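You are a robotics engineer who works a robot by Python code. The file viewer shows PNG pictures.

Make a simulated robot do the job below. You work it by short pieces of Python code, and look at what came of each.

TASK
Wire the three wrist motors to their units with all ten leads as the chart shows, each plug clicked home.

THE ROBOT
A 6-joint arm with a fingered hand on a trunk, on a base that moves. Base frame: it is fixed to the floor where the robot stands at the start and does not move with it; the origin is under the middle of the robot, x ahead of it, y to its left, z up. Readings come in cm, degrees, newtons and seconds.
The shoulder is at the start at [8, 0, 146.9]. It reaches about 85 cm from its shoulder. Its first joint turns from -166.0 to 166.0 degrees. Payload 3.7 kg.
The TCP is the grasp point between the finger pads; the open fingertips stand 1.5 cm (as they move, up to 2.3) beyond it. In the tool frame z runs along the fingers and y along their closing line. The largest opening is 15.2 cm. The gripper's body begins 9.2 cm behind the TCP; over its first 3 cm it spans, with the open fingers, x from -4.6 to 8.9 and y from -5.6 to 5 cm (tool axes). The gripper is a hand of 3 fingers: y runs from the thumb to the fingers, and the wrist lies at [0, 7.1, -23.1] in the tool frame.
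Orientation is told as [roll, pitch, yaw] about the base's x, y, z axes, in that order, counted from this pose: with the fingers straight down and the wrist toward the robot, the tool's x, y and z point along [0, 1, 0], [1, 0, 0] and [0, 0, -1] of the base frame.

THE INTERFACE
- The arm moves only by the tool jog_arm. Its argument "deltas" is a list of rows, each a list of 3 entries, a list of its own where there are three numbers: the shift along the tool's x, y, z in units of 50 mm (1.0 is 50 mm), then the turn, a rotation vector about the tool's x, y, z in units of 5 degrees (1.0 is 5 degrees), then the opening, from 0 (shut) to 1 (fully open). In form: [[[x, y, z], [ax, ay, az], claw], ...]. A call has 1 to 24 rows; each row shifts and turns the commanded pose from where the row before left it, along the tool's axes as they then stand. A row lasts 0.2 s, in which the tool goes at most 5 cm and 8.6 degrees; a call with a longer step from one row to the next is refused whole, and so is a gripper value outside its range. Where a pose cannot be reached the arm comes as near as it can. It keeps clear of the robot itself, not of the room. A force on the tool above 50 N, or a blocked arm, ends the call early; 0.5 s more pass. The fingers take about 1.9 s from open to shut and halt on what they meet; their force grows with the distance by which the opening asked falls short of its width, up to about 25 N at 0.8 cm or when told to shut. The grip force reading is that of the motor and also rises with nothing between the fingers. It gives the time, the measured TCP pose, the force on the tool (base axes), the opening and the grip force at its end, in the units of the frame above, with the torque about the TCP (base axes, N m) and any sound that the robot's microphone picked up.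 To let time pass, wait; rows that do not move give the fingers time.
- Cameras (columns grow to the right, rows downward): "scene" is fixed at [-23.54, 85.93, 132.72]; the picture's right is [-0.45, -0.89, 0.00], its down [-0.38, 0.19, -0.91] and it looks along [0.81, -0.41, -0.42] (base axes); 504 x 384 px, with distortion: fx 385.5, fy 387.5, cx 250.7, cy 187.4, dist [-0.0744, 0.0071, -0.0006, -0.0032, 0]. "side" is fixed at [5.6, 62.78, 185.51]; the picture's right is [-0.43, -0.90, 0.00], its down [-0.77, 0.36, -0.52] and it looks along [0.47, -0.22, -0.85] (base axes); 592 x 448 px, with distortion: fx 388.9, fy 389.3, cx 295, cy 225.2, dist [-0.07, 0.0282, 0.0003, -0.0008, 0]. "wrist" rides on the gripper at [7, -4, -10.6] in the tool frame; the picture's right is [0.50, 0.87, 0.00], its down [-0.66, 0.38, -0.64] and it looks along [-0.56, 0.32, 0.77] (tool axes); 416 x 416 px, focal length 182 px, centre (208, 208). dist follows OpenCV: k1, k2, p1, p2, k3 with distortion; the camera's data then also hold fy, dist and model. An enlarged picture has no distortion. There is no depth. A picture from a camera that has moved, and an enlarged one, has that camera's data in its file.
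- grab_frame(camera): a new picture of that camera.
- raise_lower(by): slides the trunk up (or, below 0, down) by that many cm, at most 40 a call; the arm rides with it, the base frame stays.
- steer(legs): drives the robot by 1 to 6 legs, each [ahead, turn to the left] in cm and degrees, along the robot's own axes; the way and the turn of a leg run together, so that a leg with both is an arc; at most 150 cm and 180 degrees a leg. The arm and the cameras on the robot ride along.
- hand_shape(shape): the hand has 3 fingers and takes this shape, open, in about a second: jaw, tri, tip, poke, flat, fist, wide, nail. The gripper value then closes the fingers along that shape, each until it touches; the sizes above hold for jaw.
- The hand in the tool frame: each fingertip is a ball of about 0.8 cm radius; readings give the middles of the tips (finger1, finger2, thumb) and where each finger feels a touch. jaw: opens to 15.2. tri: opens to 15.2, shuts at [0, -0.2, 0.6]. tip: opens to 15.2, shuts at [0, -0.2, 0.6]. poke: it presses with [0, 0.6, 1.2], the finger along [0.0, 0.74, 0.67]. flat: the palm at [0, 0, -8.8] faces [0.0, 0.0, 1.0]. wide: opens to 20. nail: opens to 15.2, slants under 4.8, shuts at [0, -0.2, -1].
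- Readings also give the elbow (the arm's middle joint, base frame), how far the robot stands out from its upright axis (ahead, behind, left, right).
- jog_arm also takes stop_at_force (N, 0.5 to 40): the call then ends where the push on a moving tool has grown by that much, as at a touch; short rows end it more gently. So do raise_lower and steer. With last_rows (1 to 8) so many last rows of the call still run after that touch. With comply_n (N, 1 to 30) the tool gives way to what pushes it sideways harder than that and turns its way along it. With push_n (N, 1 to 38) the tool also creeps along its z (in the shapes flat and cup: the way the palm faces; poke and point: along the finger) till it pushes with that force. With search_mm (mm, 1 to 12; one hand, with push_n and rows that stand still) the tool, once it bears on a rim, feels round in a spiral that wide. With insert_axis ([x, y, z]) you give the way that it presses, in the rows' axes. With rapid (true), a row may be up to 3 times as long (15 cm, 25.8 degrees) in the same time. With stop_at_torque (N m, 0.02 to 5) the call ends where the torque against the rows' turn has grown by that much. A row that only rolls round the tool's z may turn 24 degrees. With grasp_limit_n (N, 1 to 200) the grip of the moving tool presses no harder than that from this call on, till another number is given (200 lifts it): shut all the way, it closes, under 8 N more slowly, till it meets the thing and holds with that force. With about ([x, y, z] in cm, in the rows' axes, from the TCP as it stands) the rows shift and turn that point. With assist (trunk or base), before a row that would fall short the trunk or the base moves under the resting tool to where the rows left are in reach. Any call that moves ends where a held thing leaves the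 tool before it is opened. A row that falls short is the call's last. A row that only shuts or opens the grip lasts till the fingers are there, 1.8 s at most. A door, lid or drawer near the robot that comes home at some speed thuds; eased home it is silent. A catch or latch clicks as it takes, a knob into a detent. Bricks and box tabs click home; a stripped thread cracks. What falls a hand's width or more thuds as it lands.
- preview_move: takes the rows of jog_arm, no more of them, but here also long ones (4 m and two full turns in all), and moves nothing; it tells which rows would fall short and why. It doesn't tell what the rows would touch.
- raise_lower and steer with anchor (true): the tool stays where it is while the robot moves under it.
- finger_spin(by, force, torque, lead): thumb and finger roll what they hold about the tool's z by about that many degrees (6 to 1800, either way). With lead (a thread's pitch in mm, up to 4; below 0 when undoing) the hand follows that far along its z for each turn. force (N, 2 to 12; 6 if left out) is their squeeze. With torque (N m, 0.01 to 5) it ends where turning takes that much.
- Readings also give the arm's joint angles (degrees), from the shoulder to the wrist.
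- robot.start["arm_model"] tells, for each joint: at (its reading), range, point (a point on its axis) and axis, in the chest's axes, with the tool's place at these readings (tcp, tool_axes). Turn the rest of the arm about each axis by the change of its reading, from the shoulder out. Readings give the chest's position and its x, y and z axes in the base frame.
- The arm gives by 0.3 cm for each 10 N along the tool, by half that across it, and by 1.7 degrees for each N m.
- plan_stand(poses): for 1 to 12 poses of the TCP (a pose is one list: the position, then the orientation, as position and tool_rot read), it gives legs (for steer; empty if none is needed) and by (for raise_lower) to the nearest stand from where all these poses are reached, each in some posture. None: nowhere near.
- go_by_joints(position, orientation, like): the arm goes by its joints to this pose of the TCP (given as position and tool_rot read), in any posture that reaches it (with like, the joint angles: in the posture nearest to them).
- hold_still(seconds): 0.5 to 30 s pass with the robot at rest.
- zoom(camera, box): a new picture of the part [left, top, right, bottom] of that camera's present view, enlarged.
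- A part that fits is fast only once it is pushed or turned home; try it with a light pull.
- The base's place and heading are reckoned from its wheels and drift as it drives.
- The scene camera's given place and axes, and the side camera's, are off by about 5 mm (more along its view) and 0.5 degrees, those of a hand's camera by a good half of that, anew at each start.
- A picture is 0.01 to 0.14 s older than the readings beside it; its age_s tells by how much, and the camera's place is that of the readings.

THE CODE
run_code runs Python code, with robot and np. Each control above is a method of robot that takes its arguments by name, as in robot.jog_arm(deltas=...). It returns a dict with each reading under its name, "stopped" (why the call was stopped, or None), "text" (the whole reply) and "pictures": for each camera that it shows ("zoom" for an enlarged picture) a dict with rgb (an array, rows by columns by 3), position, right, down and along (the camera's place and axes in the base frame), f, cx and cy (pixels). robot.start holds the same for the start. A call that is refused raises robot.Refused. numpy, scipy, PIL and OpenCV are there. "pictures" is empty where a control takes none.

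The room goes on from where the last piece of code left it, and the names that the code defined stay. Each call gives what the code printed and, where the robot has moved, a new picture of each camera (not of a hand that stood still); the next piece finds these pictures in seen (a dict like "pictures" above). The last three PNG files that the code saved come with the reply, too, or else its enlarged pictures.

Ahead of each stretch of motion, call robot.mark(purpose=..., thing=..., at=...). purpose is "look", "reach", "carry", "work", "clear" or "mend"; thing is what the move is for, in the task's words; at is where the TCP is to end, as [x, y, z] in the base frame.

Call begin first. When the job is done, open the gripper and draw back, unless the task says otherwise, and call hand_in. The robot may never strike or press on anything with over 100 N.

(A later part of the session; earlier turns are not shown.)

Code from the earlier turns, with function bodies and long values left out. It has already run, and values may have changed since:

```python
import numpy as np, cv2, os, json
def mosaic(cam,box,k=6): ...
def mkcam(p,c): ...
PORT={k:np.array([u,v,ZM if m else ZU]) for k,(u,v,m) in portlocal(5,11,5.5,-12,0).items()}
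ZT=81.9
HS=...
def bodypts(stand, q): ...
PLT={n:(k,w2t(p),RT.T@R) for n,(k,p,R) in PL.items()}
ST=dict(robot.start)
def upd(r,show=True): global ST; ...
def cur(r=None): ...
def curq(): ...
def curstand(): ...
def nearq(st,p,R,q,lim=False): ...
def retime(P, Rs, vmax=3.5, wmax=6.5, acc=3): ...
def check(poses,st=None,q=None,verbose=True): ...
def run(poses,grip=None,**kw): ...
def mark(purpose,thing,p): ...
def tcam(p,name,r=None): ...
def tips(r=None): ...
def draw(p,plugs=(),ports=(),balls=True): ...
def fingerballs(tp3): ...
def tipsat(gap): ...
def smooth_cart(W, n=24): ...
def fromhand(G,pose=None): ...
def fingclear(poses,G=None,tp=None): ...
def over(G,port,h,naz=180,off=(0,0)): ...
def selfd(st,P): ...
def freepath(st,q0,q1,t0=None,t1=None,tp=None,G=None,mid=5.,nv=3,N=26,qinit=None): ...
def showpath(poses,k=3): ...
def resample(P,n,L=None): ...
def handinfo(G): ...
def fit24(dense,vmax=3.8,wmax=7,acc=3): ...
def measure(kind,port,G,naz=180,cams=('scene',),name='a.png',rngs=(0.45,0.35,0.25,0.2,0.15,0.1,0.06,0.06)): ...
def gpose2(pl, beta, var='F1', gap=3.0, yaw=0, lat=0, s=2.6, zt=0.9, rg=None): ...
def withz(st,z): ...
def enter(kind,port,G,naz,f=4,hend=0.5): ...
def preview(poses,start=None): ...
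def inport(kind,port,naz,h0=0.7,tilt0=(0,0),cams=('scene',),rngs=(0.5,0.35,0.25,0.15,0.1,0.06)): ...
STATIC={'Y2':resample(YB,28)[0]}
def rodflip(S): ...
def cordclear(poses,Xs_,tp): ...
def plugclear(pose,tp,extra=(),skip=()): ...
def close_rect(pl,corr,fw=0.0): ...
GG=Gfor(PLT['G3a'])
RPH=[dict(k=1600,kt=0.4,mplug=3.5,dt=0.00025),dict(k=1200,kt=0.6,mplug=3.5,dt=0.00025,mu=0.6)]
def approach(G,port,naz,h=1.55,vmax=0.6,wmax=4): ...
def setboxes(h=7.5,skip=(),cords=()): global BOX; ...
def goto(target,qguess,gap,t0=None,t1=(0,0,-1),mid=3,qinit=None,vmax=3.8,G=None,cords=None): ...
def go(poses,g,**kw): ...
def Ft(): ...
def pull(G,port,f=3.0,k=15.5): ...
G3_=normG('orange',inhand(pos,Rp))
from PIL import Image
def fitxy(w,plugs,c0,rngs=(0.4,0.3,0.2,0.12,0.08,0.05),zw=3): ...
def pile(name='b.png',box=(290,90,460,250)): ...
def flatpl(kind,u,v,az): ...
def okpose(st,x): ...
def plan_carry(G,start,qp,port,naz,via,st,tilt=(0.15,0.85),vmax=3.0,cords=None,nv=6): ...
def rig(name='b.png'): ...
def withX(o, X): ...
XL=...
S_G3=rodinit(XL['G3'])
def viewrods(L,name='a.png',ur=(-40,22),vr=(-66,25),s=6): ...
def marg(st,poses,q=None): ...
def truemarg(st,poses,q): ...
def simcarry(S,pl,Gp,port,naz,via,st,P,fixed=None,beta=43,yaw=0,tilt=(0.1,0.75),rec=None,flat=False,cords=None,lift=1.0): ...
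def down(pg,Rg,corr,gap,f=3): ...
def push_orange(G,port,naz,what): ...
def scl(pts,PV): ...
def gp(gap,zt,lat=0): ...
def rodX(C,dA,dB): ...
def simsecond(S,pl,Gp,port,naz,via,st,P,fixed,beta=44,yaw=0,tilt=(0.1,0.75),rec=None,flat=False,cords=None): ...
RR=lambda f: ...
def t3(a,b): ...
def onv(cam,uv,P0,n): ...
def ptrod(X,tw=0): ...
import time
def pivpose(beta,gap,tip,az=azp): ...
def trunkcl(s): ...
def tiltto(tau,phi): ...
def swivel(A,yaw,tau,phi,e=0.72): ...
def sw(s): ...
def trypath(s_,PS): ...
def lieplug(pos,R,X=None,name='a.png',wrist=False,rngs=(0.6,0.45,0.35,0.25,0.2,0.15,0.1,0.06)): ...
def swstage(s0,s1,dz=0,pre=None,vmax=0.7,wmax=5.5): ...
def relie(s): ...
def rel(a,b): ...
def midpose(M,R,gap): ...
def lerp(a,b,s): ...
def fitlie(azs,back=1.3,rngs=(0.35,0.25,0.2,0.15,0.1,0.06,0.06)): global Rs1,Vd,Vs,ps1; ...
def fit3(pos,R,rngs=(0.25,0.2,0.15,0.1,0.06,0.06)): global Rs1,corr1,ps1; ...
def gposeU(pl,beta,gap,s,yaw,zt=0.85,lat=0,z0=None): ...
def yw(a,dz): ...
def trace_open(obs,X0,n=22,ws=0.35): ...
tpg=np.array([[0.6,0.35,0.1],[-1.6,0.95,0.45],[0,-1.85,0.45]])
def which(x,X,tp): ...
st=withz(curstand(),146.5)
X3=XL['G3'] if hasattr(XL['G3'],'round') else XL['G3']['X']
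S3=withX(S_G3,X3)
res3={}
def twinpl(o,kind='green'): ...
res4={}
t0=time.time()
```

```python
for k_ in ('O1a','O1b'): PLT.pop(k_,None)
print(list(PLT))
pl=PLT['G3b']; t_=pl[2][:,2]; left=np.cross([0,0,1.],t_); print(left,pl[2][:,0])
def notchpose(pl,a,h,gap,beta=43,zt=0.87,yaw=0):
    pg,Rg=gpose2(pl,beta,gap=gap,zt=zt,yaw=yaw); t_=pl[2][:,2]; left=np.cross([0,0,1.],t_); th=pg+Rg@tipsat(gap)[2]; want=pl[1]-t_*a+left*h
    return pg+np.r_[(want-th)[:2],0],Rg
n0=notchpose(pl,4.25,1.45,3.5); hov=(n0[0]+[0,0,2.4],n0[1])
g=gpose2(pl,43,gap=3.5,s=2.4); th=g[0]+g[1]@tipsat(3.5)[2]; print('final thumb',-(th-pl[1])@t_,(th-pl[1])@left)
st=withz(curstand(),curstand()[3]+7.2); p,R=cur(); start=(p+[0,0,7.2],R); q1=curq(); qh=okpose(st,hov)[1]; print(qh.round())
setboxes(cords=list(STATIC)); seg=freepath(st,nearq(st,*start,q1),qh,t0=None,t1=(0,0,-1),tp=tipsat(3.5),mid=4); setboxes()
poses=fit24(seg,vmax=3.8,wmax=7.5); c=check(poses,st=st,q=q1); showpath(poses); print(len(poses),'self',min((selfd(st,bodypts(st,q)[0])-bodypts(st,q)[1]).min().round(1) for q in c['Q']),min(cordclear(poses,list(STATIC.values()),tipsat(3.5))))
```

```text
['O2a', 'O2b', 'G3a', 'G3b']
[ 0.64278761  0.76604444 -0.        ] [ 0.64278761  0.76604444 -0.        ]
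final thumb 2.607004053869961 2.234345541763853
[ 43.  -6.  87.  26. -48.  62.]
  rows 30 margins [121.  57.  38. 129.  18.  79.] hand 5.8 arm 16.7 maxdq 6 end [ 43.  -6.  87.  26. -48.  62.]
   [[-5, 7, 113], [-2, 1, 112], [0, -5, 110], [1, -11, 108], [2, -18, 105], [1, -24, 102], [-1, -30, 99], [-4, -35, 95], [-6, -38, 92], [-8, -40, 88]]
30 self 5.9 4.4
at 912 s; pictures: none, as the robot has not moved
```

```python
mark('reach','green BEND lead',hov[0])
r=upd(robot.raise_lower(by=7.2))
corr=np.array([-0.35,-0.28,0]); hv=(hov[0]-corr,hov[1])
poses,c=goto(hv,qh,3.5,mid=4)
if c and c['m']>3 and preview(poses):
    r=go(poses,3.5/15.2)
    w=tcam(mosaic('wrist',[120,110,300,290],k=3),'wrist')
    wc,corr=fitxy(w,[PLT['G3a'],PLT['G3b']],np.array([-0.35,-0.28,0]))
    Image.fromarray(draw(wc,[PLT['G3a'],PLT['G3b']],[],False)).save('a.png')
```

```text
t=913.8 tcp [ -5.59   7.63 113.43] F [ 0.7  0.6 -0.4] gap 3.6 ff 0.0 q [-16  34  94 -35 -97 -95] zc 146.66 | 
  rows 30 margins [122.  57.  34. 129.  18.  79.] hand 6.1 arm 16.7 maxdq 6 end [ 42.  -5.  87.  26. -48.  62.]
   [[-5, 7, 113], [-3, 1, 112], [-1, -6, 110], [0, -13, 108], [0, -20, 105], [-1, -26, 102], [-3, -31, 98], [-5, -36, 94], [-7, -39, 91], [-8, -40, 88]]
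   finger clearance 3.05 self 5.9
   preview: every row is in reach
t=915.5 tcp [ -1.34  -3.91 111.03] F [ 0.2 -0.4 -0.7] gap 3.6 ff 0.1 q [ -1  18 110 -26 -93 -64] zc 146.63 | joints allow a turn about the tool's z of: [50.0, -90.0]
   left [ 0.02  0.1  -0.29] 0.36
t=920.8 tcp [ -7.42 -40.09  86.62] F [-0.2  0.4 -0.7] gap 3.6 ff 0.1 q [ 42  -5  87  26 -48  63] zc 146.66 | joints allow a turn about the tool's z of: [50.0, -290.0]
   left [-0.23  0.02 -0.13] 0.46
[-0.35 -0.28  0.   -0.    0.   -0.02] res 0.039 160 corr [-0.36 -0.28  0.  ]
at 921 s; pictures: scene, wrist, side, a.png
```

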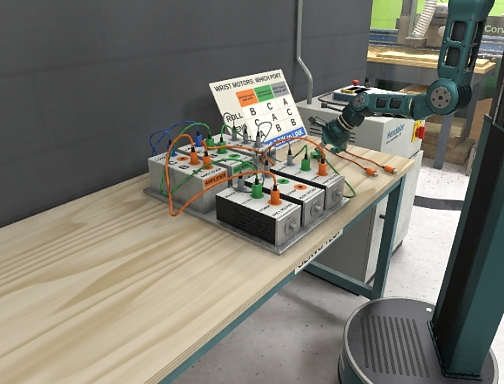

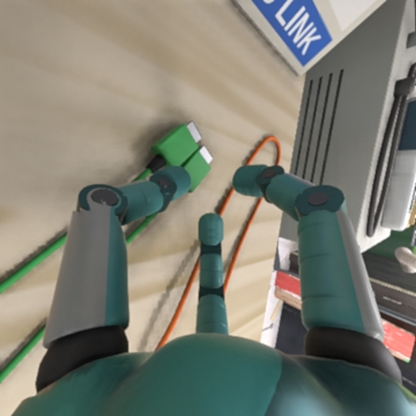

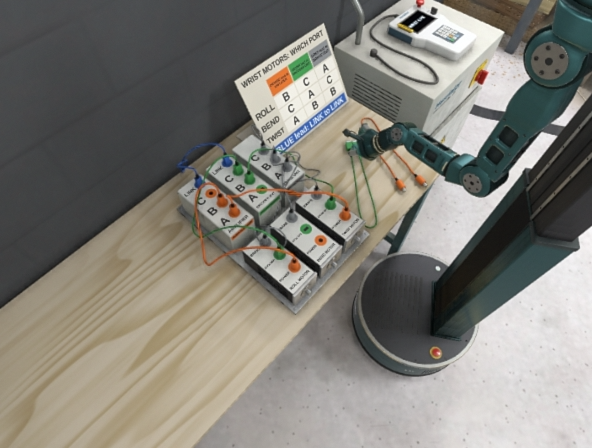

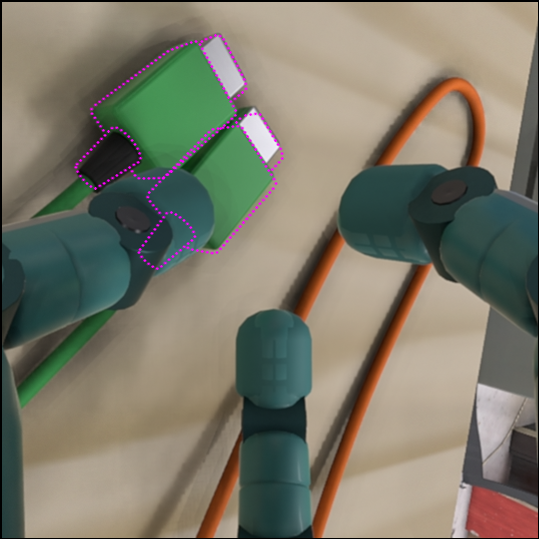

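```python
pl=PLT['G3b']; g=gpose2(pl,43,gap=3.5,s=2.4); Rg=g[1]
W_=[notchpose(pl,4.25,1.45,3.5,zt=2.4),notchpose(pl,4.25,1.5,3.5,zt=1.45),notchpose(pl,4.2,1.9,3.5,zt=1.15),notchpose(pl,4.0,2.45,3.5,zt=1.1),notchpose(pl,3.3,2.5,3.5,zt=1.1),notchpose(pl,2.62,2.25,3.5,zt=1.1)]
W_=[(a-corr,b) for a,b in W_]
ps=retime(*smooth_cart([cur()]+W_),vmax=0.65,wmax=4,acc=2); c=check(ps)
r=run(ps,stop_at_force=3); print((tips()[:,2]-ZT).round(2))
w=tcam(mosaic('wrist',[130,120,290,280],k=3),'wrist'); wc=mkcam(w,np.r_[corr,0,0,0])
Image.fromarray(draw(wc,[PLT['G3a'],PLT['G3b']],[],False)).save('a.png'); pm,pm2=pile(box=(320,110,400,190))
```

```text
rows 8 margins [122.  61.  61. 135.  68. 110.] hand 5.4 arm 15.9 maxdq 2 end [ 42.  -1.  77.  29. -43.  59.]
t=923.1 tcp [ -5.92 -40.69  84.24] F [ 0.   0.9 -0.3] gap 3.6 ff 0.0 q [ 43  -1  78  28 -44  59] zc 146.66 | joints allow a turn about the tool's z of: [40.0, -290.0]
   left [0.04 0.18 0.08] 0.24
[3.87 1.1  0.94]
at 923 s; pictures: scene, wrist, side, a.png, b.png
```

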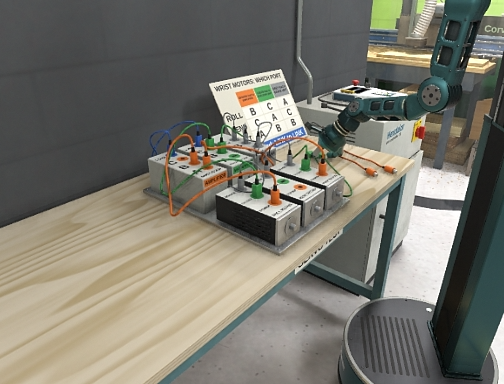

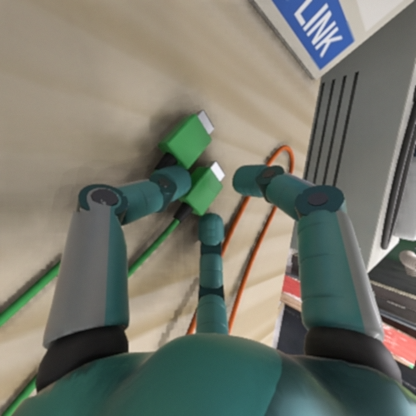

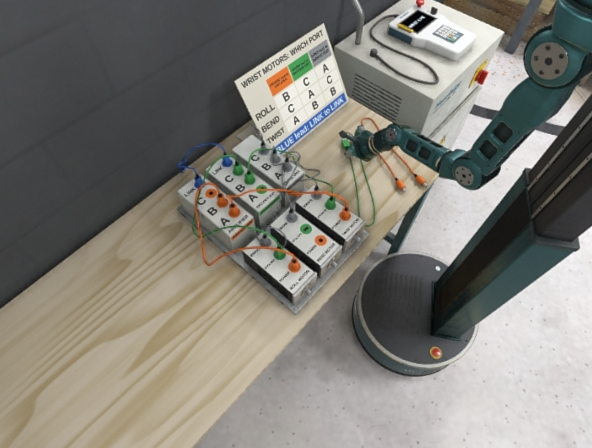

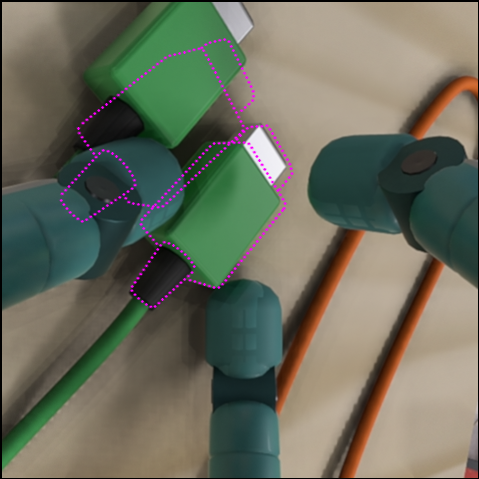

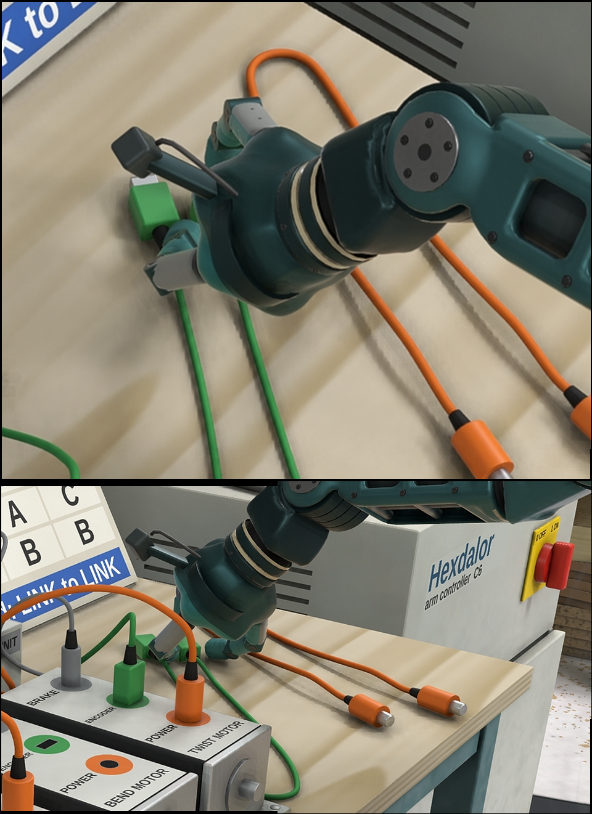

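```python
wc,corr2=fitxy(w,[PLT['G3b']],corr,rngs=(0.3,0.2,0.12,0.08,0.05))
Image.fromarray(draw(wc,[PLT['G3b']],[],False)).save('b.png')
T=tips()+corr2; t_=pl[2][:,2]; left=np.cross([0,0,1.],t_); print([[round(float(x),2) for x in(-(k_-pl[1])@t_,(k_-pl[1])@left,k_[2]-ZT)] for k_ in T])
```

```text
[-0.35 -0.45  0.   -0.   -0.   -0.01] res 0.022 103 corr [-0.35 -0.45  0.  ]
[[-0.21, -0.17, 3.87], [2.35, -2.51, 1.1], [2.41, 1.96, 0.94]]
at 923 s; pictures: b.png
```

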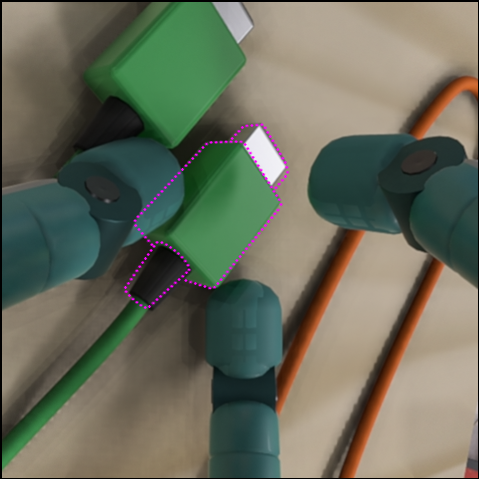

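```python
corr=corr2; p,R=cur(); dp=left*0.27-t_*0.15
r=run([(p+dp*0.6+[0,0,-0.05],R),(p+dp+[0,0,-0.15],R),(p+dp+[0,0,-0.3],R),(p+dp+[0,0,-0.42],R)],stop_at_force=3)
out=close_rect(pl,corr)
G=out
```

```text
t=924.8 tcp [ -5.86 -40.31  84.18] F [-0.7 -0.1  2.2] gap 3.44 ff 0.1 q [ 42  -1  77  28 -43  59] zc 146.66 | touch: [-, -, [-0.46, -2.7, 1.61]] ; joints allow a turn about the tool's z of: [40.0, -290.0] ; stopped in row 4: the force on the tool changed by as much as was asked; the commanded pose now lies on the row's line, as far along as the tool got
   left [ 0.   -0.07 -0.36] 0.1
   tips over table 0.96
t=926.5 tcp [ -5.8  -40.27  84.05] F [-1.   1.6  2.7] gap 2.54 ff 25.2 q [ 42  -1  76  28 -42  59] zc 146.69 | touch: [[-0.43, -0.3, 0.31], [-1.38, 0.44, 0.46], [-0.21, -1.46, 0.5]] ; joints allow a turn about the tool's z of: [40.0, -290.0]
   left [-0.06 -0.04 -0.09] 0.1
[[0.04, -0.02, -0.54], [-1.7, 0.97, 0.55], [-0.05, -1.97, 0.58]]
  fit moved [-0.16  0.03  0.18] [0.5 1.  2.1] res 0.011
  tips in plug frame [[0.99, 1.67, -2.71], [-0.79, 0.25, -2.62], [2.58, 0.08, -2.57]] beta 43
  touches in plug frame [[0.96, 0.69, -2.46], [-0.17, 0.3, -2.67], [2.06, 0.24, -2.56]]
at 926 s; pictures: scene, wrist, side, a.png
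```

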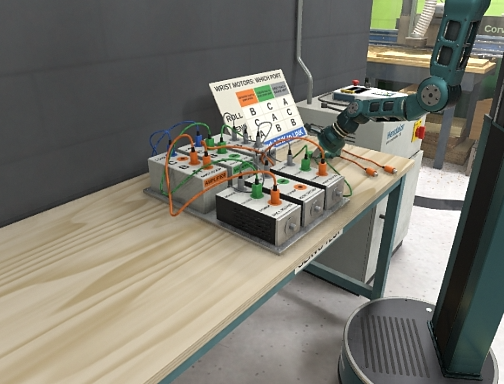

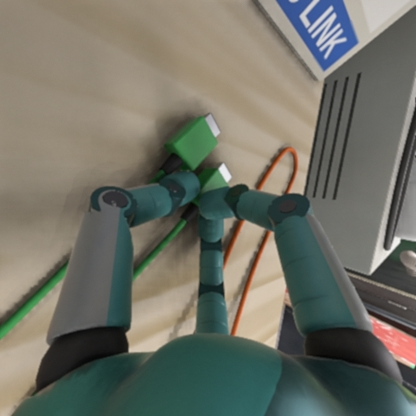

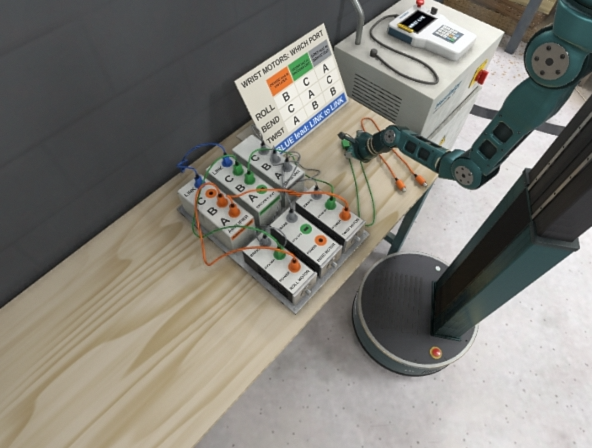

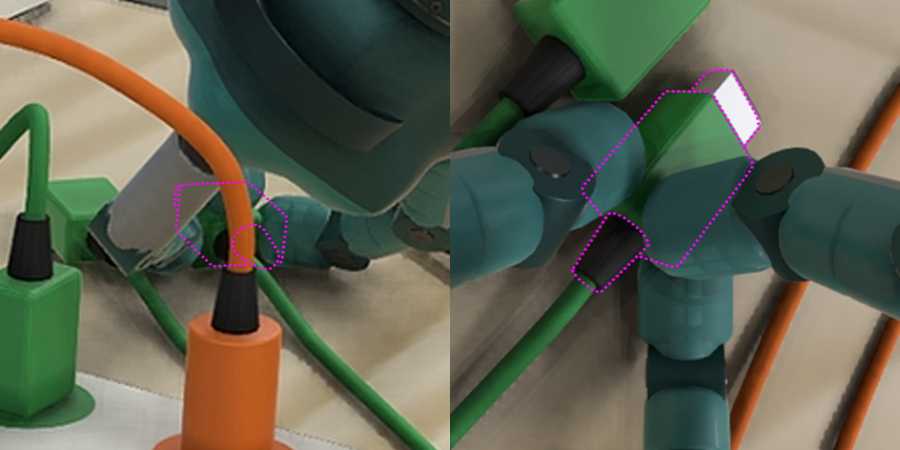

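```python
tp_=np.array(ST['fingertips']); L_=(tp_-G[0])@G[1]; G=(G[0]+G[1][:,0]*L_[1:,0].mean(),G[1]); handinfo(G); print(G)
st=curstand(); a0=fromhand(G)[0]
via=[a0+[-1,1.5,7],np.array([-11,-27,100.]),np.array([-16,-12,106.5]),np.array([-17.5,-2,101.])]
Dn,full,c=plan_carry(G,cur(),curq(),'bendE',180,via,st,tilt=(0.1,0.75),vmax=3.2)
print(len(full),[fromhand(G,x)[0].round().astype(int).tolist() for x in full[::3]]); print(cordclear(full[::2],list(STATIC.values()),tp_)); print('self',min((selfd(st,bodypts(st,q)[0])-bodypts(st,q)[1]).min().round(1) for q in c['Q'])); print(c['Q'][::4].round().astype(int).tolist()); preview(full)
```

```text
tips in plug frame [[0.1, 1.67, -2.71], [-1.68, 0.25, -2.62], [1.68, 0.08, -2.57]] beta 43
(array([0.56194288, 0.27553124, 2.59027488]), array([[ 0.51436334,  0.61934343,  0.59316445],
       [-0.85677985,  0.40086214,  0.32440382],
       [-0.03685979, -0.67507278,  0.73682976]]))
  rows 37 margins [116.  52.  31.  82.   5. 114.] hand 3.8 arm 11.9 maxdq 6 end [ -42.   13.   75.  -68. -105.  -42.]
37 [[-4, -42, 83], [-4, -42, 85], [-4, -41, 87], [-5, -40, 89], [-6, -38, 92], [-8, -34, 95], [-10, -30, 98], [-12, -25, 101], [-14, -20, 105], [-16, -12, 106], [-17, -4, 103], [-18, 0, 97], [-17, 0, 92]]
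[10.3, 10.2, 9.0, 8.1, 7.5, 7.6, 8.4, 8.5, 9.0, 9.6, 8.4, 8.3, 7.4, 6.1, 4.9, 4.1, 3.1, 2.7, 2.1]
self 2.9
[[42, -1, 77, 27, -44, 58], [38, -1, 84, 11, -57, 53], [32, -3, 91, -6, -70, 46], [21, -5, 98, -23, -82, 38], [6, -9, 106, -37, -94, 26], [-11, -13, 113, -52, -103, 13], [-29, -14, 116, -69, -109, -3], [-44, -9, 109, -81, -109, -20], [-48, 4, 89, -79, -105, -35], [-42, 13, 75, -68, -105, -42]]
   preview: every row is in reach
at 926 s; pictures: scene, wrist, side
```

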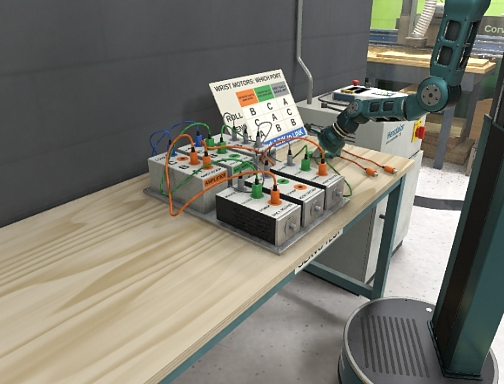

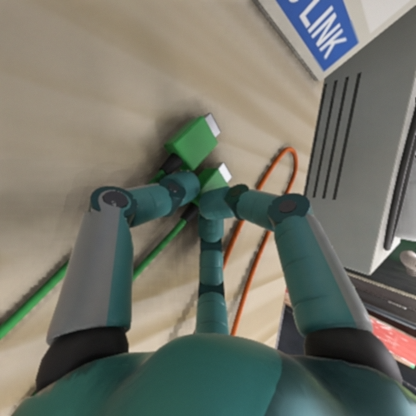

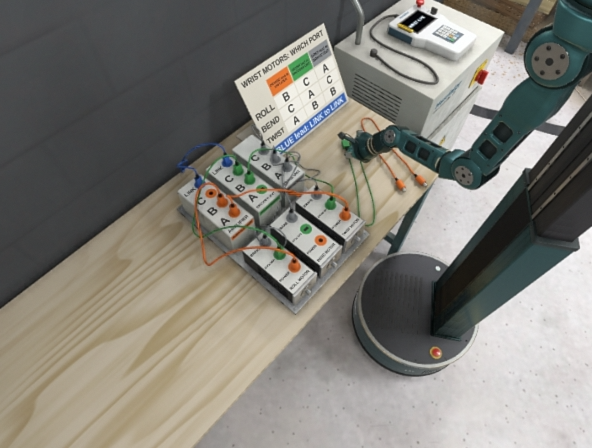

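```python
mark('carry','green BEND lead to BEND ENCODER',full[-1][0])
k=len(full)-24
r=run(full[:k]); print(r['fingertips'])
ok=(not r['stopped']) and r['finger_gap']>1.8 and np.abs(Ft()).max()<3
if ok:
    off=cur()[0]-full[k-1][0]
    if preview(full[k:]):
        r=run(full[k:]); print(r['fingertips'])
        G1_,V=measure('green','bendE',G,180,cams=('scene','side'),rngs=(0.7,0.5,0.35,0.25,0.2,0.15,0.1,0.06,0.06)); handinfo(G1_)
ms,mc=rig()
```

```text
t=929.6 tcp [ -8.38 -37.27  93.21] F [-0.6 -0.3 -0.4] gap 2.46 ff 20.9 q [ 21  -5  98 -23 -82  38] zc 146.69 | touch: [[-0.3, -0.22, 0.49], [-1.35, 0.54, 0.53], [-0.17, -1.54, 0.55]] ; joints allow a turn about the tool's z of: [100.0, -220.0]
   left [0.1  0.09 0.17] 0.37
[[0.09, 0.01, -0.29], [-1.7, 0.97, 0.55], [-0.05, -1.97, 0.58]]
   preview: every row is in reach
t=934.8 tcp [-18.76  -0.17  94.53] F [0.7 0.5 0.4] gap 2.19 ff 17.2 q [ -43   13   74  -68 -105  -42] zc 146.66 | touch: [[-0.6, -0.29, 0.18], [-1.37, 0.44, 0.51], [-0.36, -1.49, 0.62]] ; joints allow a turn about the tool's z of: [30.0, -120.0]
   left [-0.03  0.13  0.29] 0.51
[[-0.25, -0.06, -0.46], [-1.7, 0.97, 0.55], [-0.03, -1.91, 0.54]]
cam fix [ 0.27 -0.27 -0.16  0.18 -0.3  -0.12] res 0.007 n 280
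  fit moved [-0.39  0.06  0.03] [ 4.4 -2.  -2.9] res 0.009
  true-reading [ 0.31 -0.27 -0.08] plug-port [ 0.32 -0.02  2.22] tilt/yaw [ 1.8 -5.   2.9]
  tips in plug frame [[-0.09, 1.44, -3.08], [-1.68, 0.22, -2.7], [1.64, 0.27, -2.77]] beta 38
at 935 s; pictures: scene, wrist, side, a.png, b.png, c.png
```

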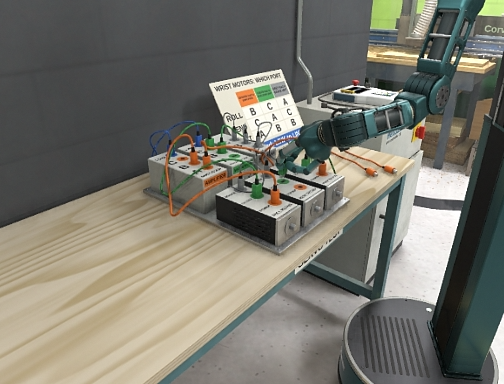

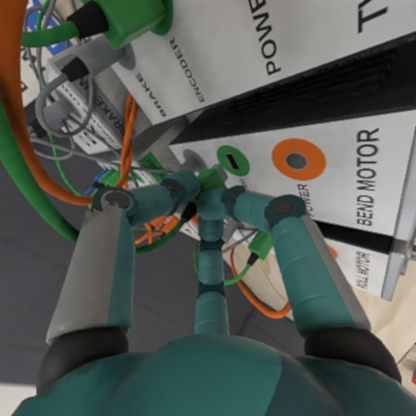

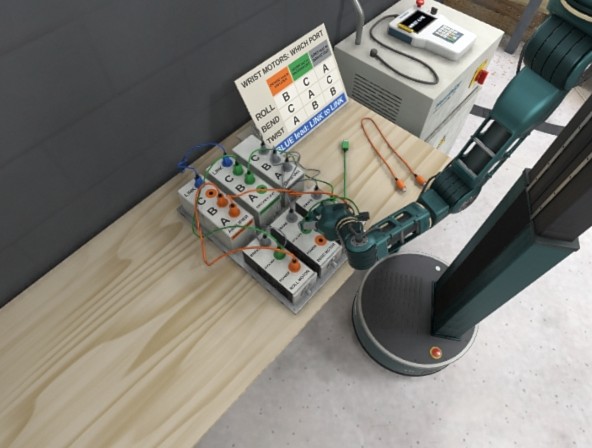

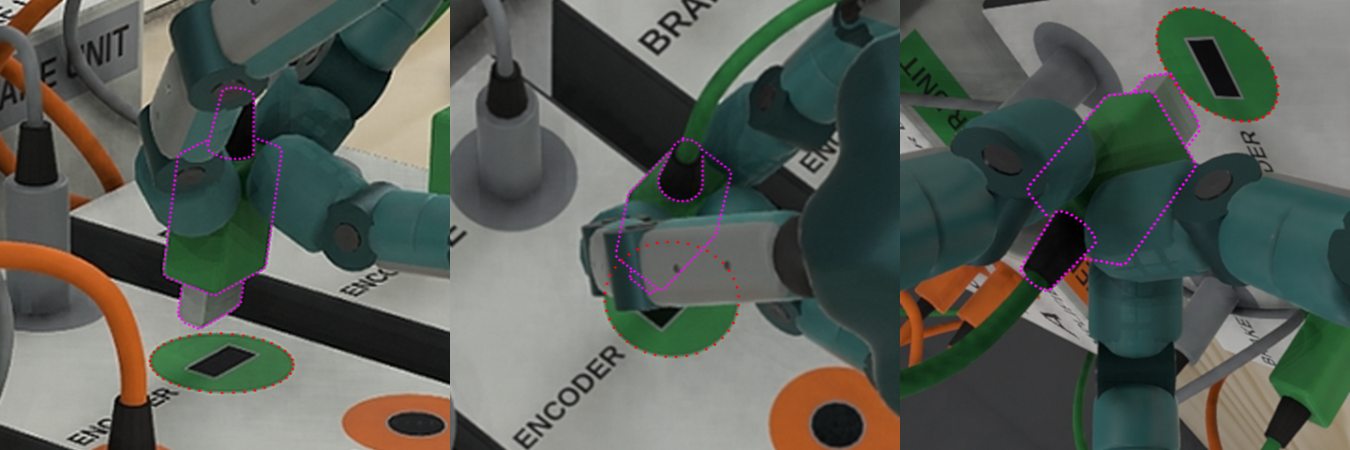

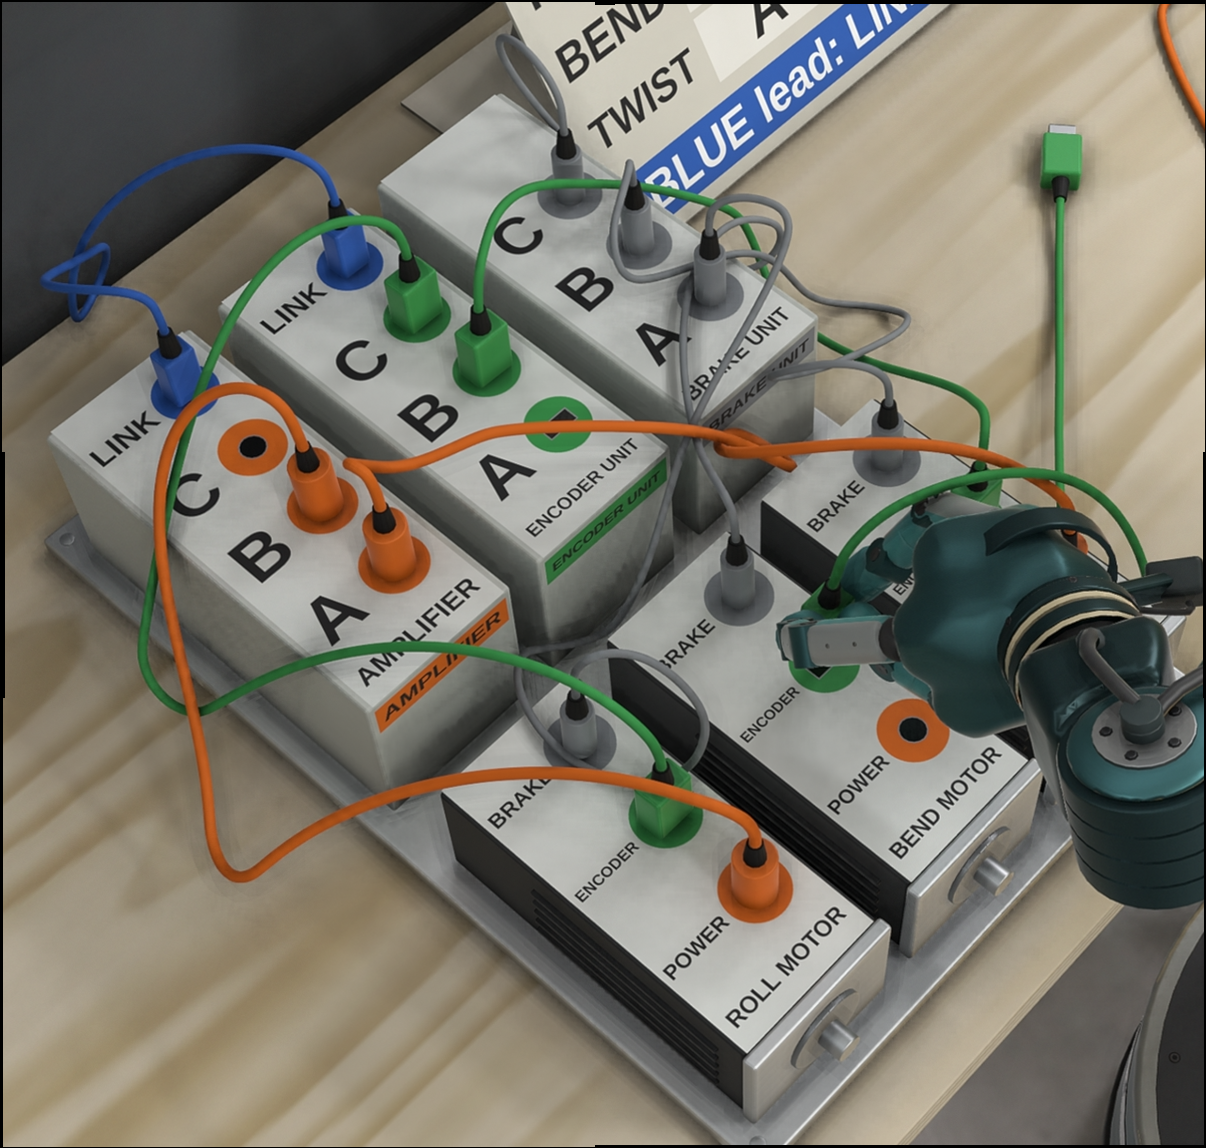

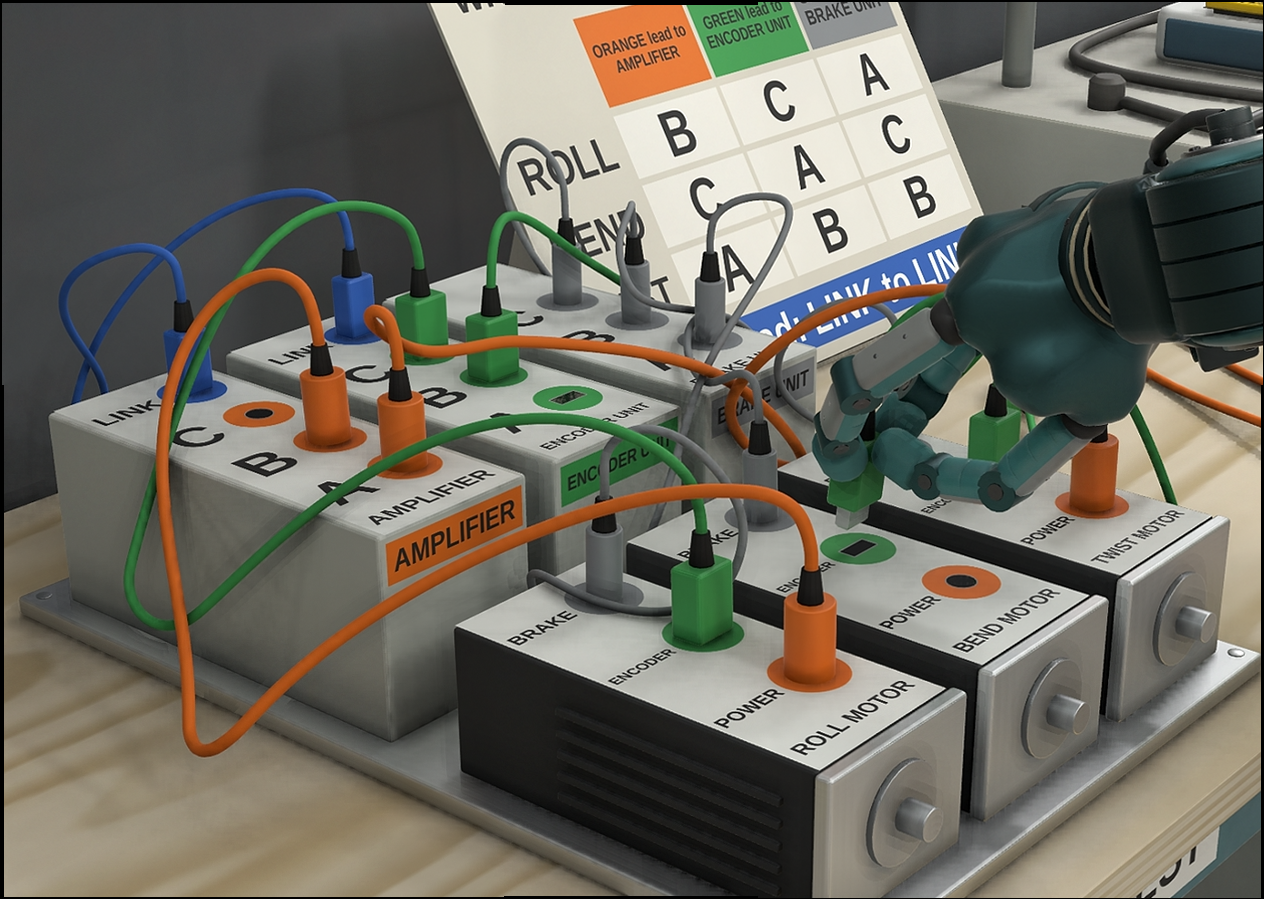

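```python
G=G1_; naz=180
approach(G,'bendE',naz,h=1.5)
G1_,V=measure('green','bendE',G,naz,cams=('scene','side')); handinfo(G1_)
```

```text
rows 3 margins [122.  81.  64.  98.   7. 128.] hand 3.6 arm 11.3 maxdq 5 end [ -41.   17.   66.  -63. -106.  -40.]
t=935.6 tcp [-18.93   0.2   94.02] F [ 0.2 -0.4 -0.1] gap 2.16 ff 19.4 q [ -41   17   71  -64 -108  -44] zc 146.66 | touch: [[-0.58, -0.27, 0.26], [-1.48, 0.46, 0.42], [-0.29, -1.52, 0.59]] ; joints allow a turn about the tool's z of: [20.0, -120.0]
   left [ 0.07 -0.19 -0.08] 0.16
cam fix [ 0.07 -0.22 -0.14  0.2  -0.2  -0.16] res 0.007 n 303
  fit moved [-0.15  0.03 -0.  ] [-0.1  0.2  0.1] res 0.009
  true-reading [ 0.11 -0.22 -0.08] plug-port [0.01 0.13 1.5 ] tilt/yaw [ 0.2 -0.2 -0.3]
  tips in plug frame [[-0.15, 1.52, -3.15], [-1.75, 0.31, -2.77], [1.57, 0.34, -2.85]] beta 38
at 936 s; pictures: scene, wrist, side, a.png
```

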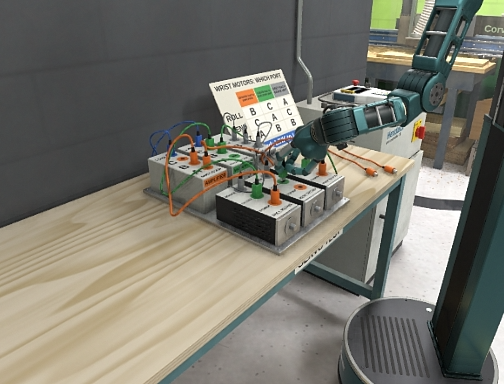

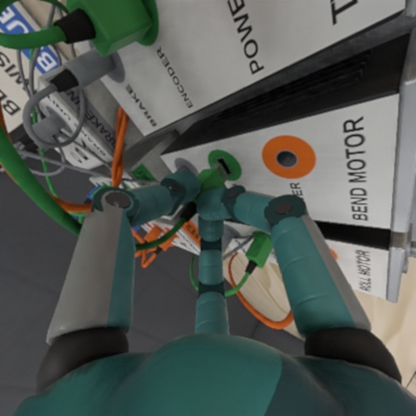

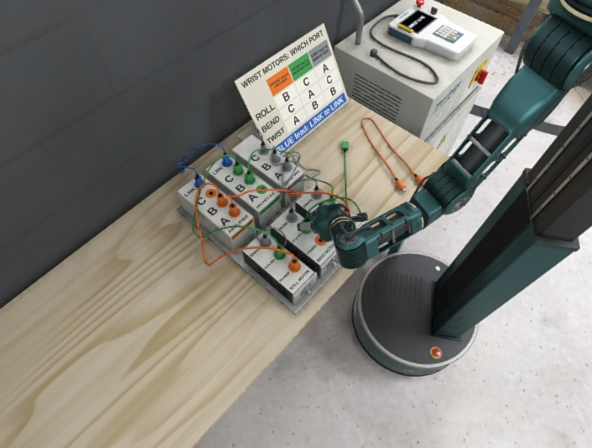

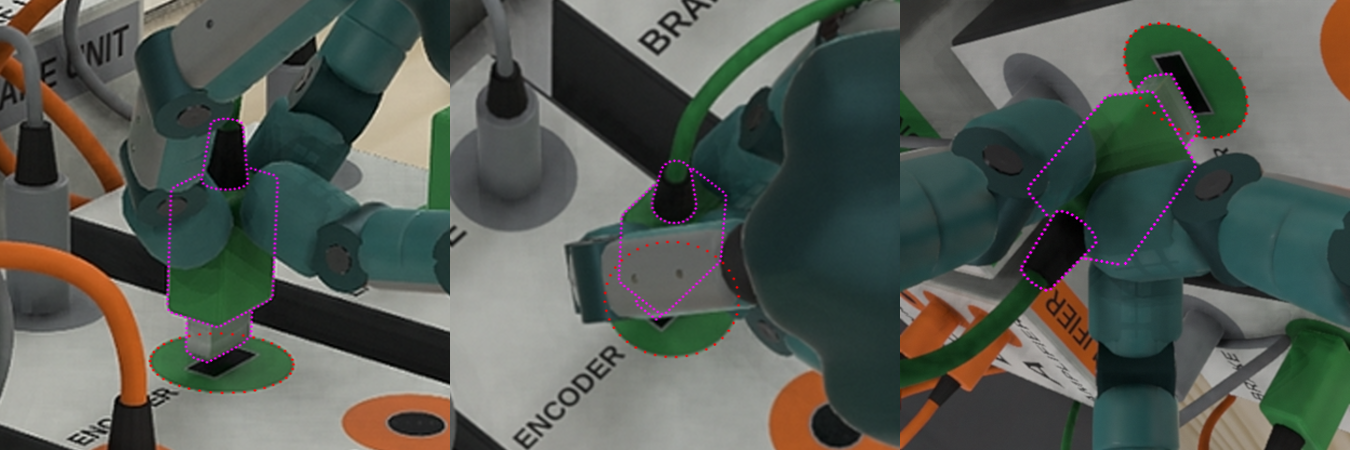

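```python
G=G1_; setboxes(h=0.1); print('finger clearance seated',fingclear([over(G,'bendE',0,naz)])); setboxes()
mark('work','press the green BEND plug home at BEND ENCODER',over(G,'bendE',0,naz)[0])
ent=enter('green','bendE',G,naz,f=3.5,hend=0.55); h=(fromhand(G)[0]-PORT['bendE'])[2]; print(ST['fingertips'])
pos_,R_,corr_=inport('green','bendE',naz,h,cams=('scene','side'))
```

```text
finger clearance seated 1.28
t=937.4 tcp [-1.898e+01  6.000e-02  9.329e+01] F [ 0.2  0.  -0.6] gap 2.04 ff 23.7 q [ -41   16   70  -64 -107  -43] zc 146.65 | touch: [[-0.74, -0.36, 0.27], [-1.44, 0.54, 0.55], [-0.37, -1.38, 0.59]] ; joints allow a turn about the tool's z of: [20.0, -120.0] ; stopped in row 6: the force on the tool changed by as much as was asked; the commanded pose now lies on the row's line, as far along as the tool got
   left [ 0.05  0.01 -0.22] 0.38
   plug-port [-0.04 -0.01  0.77]
[[-0.34, -0.33, -0.48], [-1.7, 1.1, 0.51], [-0.03, -1.91, 0.54]]
cam fix [ 0.11 -0.17  0.06  0.12 -0.24 -0.03] res 0.007 n 278
  h 0.84 tilt [0.4 0.1] off [-0.02 -0.01] top leans [ 0.   -0.01] res 0.011 true-reading [ 0.14 -0.16  0.11]
at 937 s; pictures: scene, wrist, side, a.png
```

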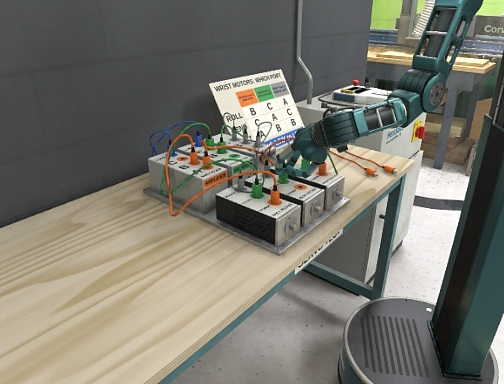

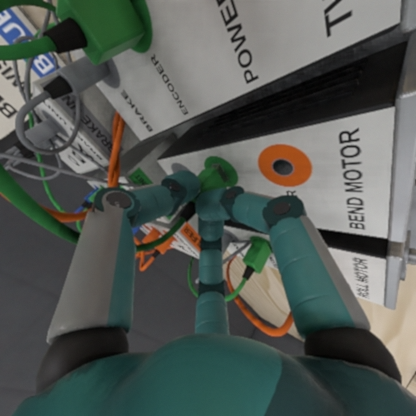

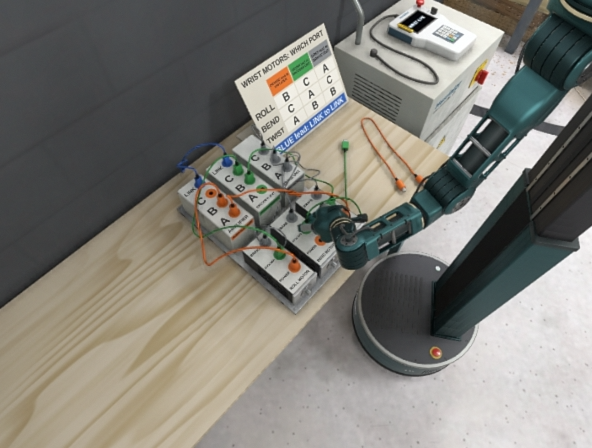

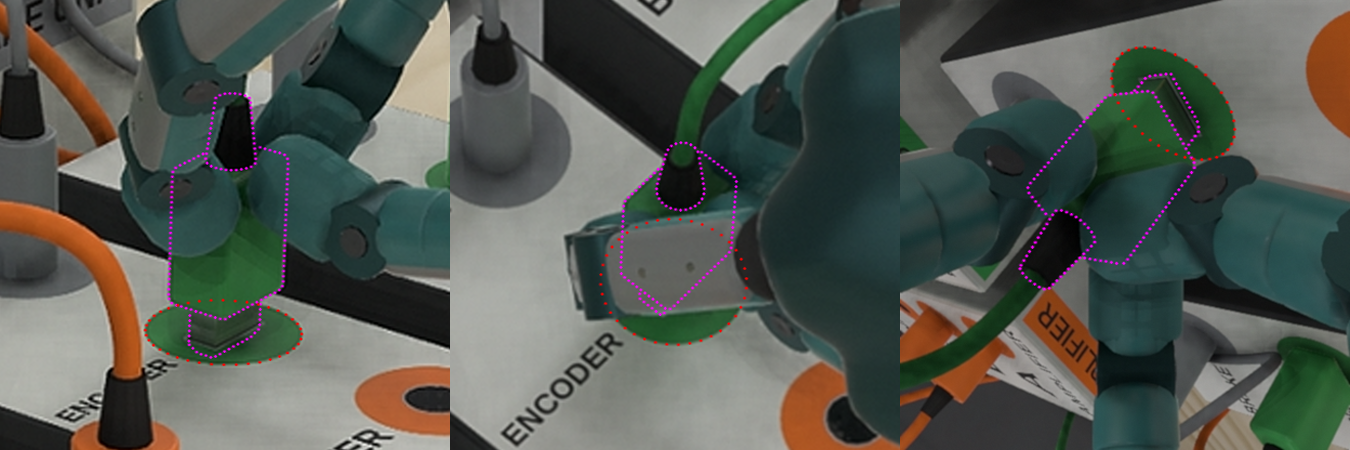

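```python
p,R=cur(); tot=0.84+1.05; n=10
r=run([(p+[0,0,-tot*(i+1)/n],R) for i in range(n)],stop_at_force=17); print(r['fingertips'])
h=(fromhand(G)[0]-PORT['bendE'])[2]; print(h)
pos_,R_,corr_=inport('green','bendE',naz,0.03 if 'snap' in r['text'] else max(0.1,h),cams=('scene','side'),rngs=(0.3,0.25,0.15,0.1,0.06))
```

```text
t=940.2 tcp [-18.99   0.18  92.42] F [ 1.  -0.3  1.8] gap 2.05 ff 24.7 q [ -42   17   66  -64 -106  -40] zc 146.64 | touch: [[-0.68, -0.44, 0.24], [-1.37, 0.65, 0.63], [-0.18, -1.4, 0.61]] ; joints allow a turn about the tool's z of: [30.0, -120.0] ; heard: snap ; stopped in row 10: the force on the tool changed by as much as was asked; the commanded pose now lies on the row's line, as far along as the tool got
   left [ 0.01 -0.12 -1.02] 0.54
[[-0.34, -0.33, -0.48], [-1.7, 1.1, 0.51], [0.02, -1.86, 0.66]]
-0.08362518000684815
cam fix [-0.   -0.23 -0.2  -0.01 -0.28 -0.17] res 0.007 n 259
  h -0.00 tilt [0.2 0.3] off [-0.02 -0.01] top leans [ 0. -0.] res 0.008 true-reading [ 0.05 -0.26 -0.15]
at 940 s; pictures: scene, wrist, side, a.png
```

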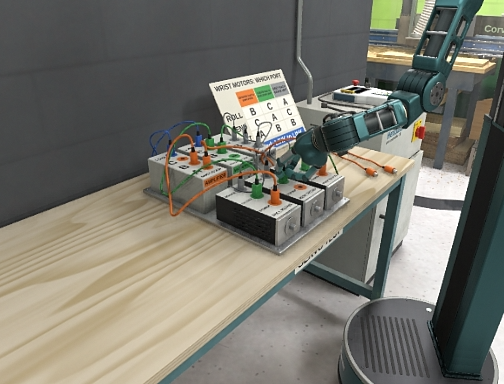

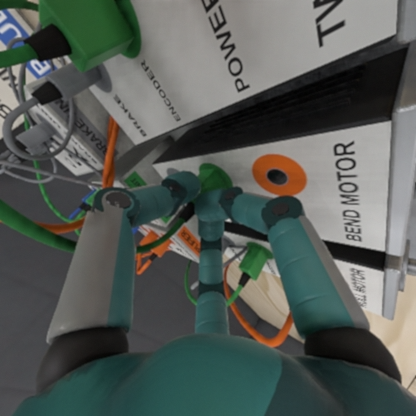

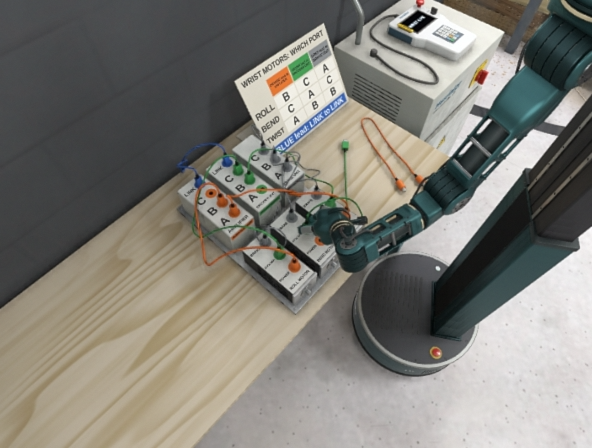

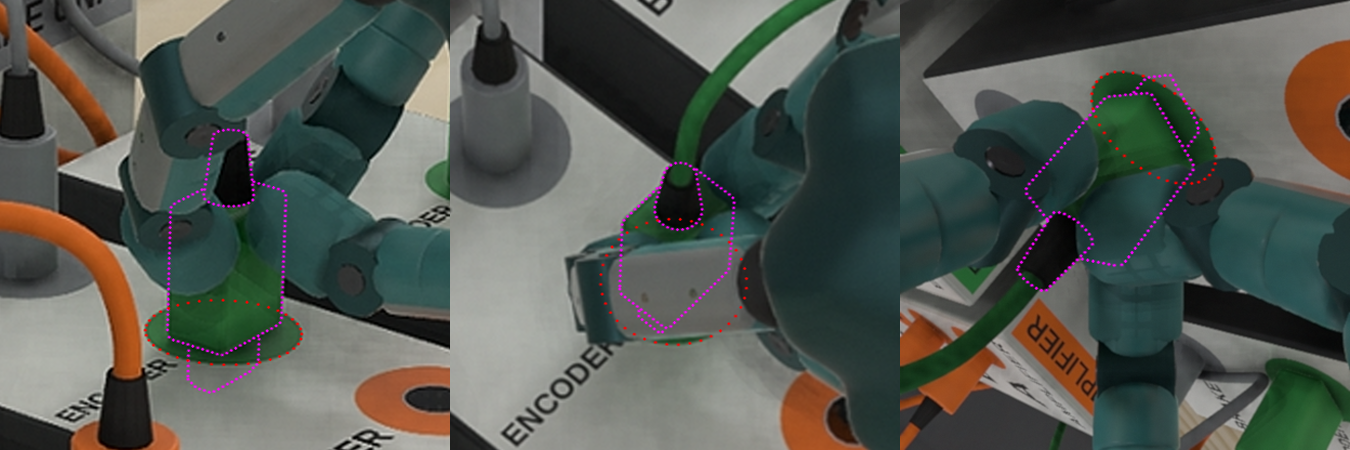

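```python
r=pull(G,'bendE',f=2.2,k=14)
pos_,R_,corr_=inport('green','bendE',naz,0.03,cams=('scene','side'),rngs=(0.3,0.25,0.15,0.1,0.06))
ms,mc=rig(); pm,pm2=pile('d.png')
```

```text
t=941.1 tcp [-1.892e+01  7.000e-02  9.259e+01] F [ 0.5  1.5 -1.4] gap 1.97 ff 24.0 q [ -41   17   67  -64 -106  -41] zc 146.54 | touch: [[-0.57, -0.65, 0.36], [-1.44, 0.63, 0.62], [-0.27, -1.44, 0.58]] ; joints allow a turn about the tool's z of: [30.0, -120.0]
   left [-0.07  0.1   0.12] 0.59
   pull 1.4 N, hand rose 0.17 of 0.29
cam fix [ 0.14 -0.21 -0.1   0.13 -0.18 -0.04] res 0.007 n 263
  h 0.00 tilt [0.3 0.7] off [-0.02 -0.01] top leans [ 0.01 -0.  ] res 0.007 true-reading [ 0.17 -0.21 -0.05]
at 941 s; pictures: scene, wrist, side, b.png, c.png, d.png
```

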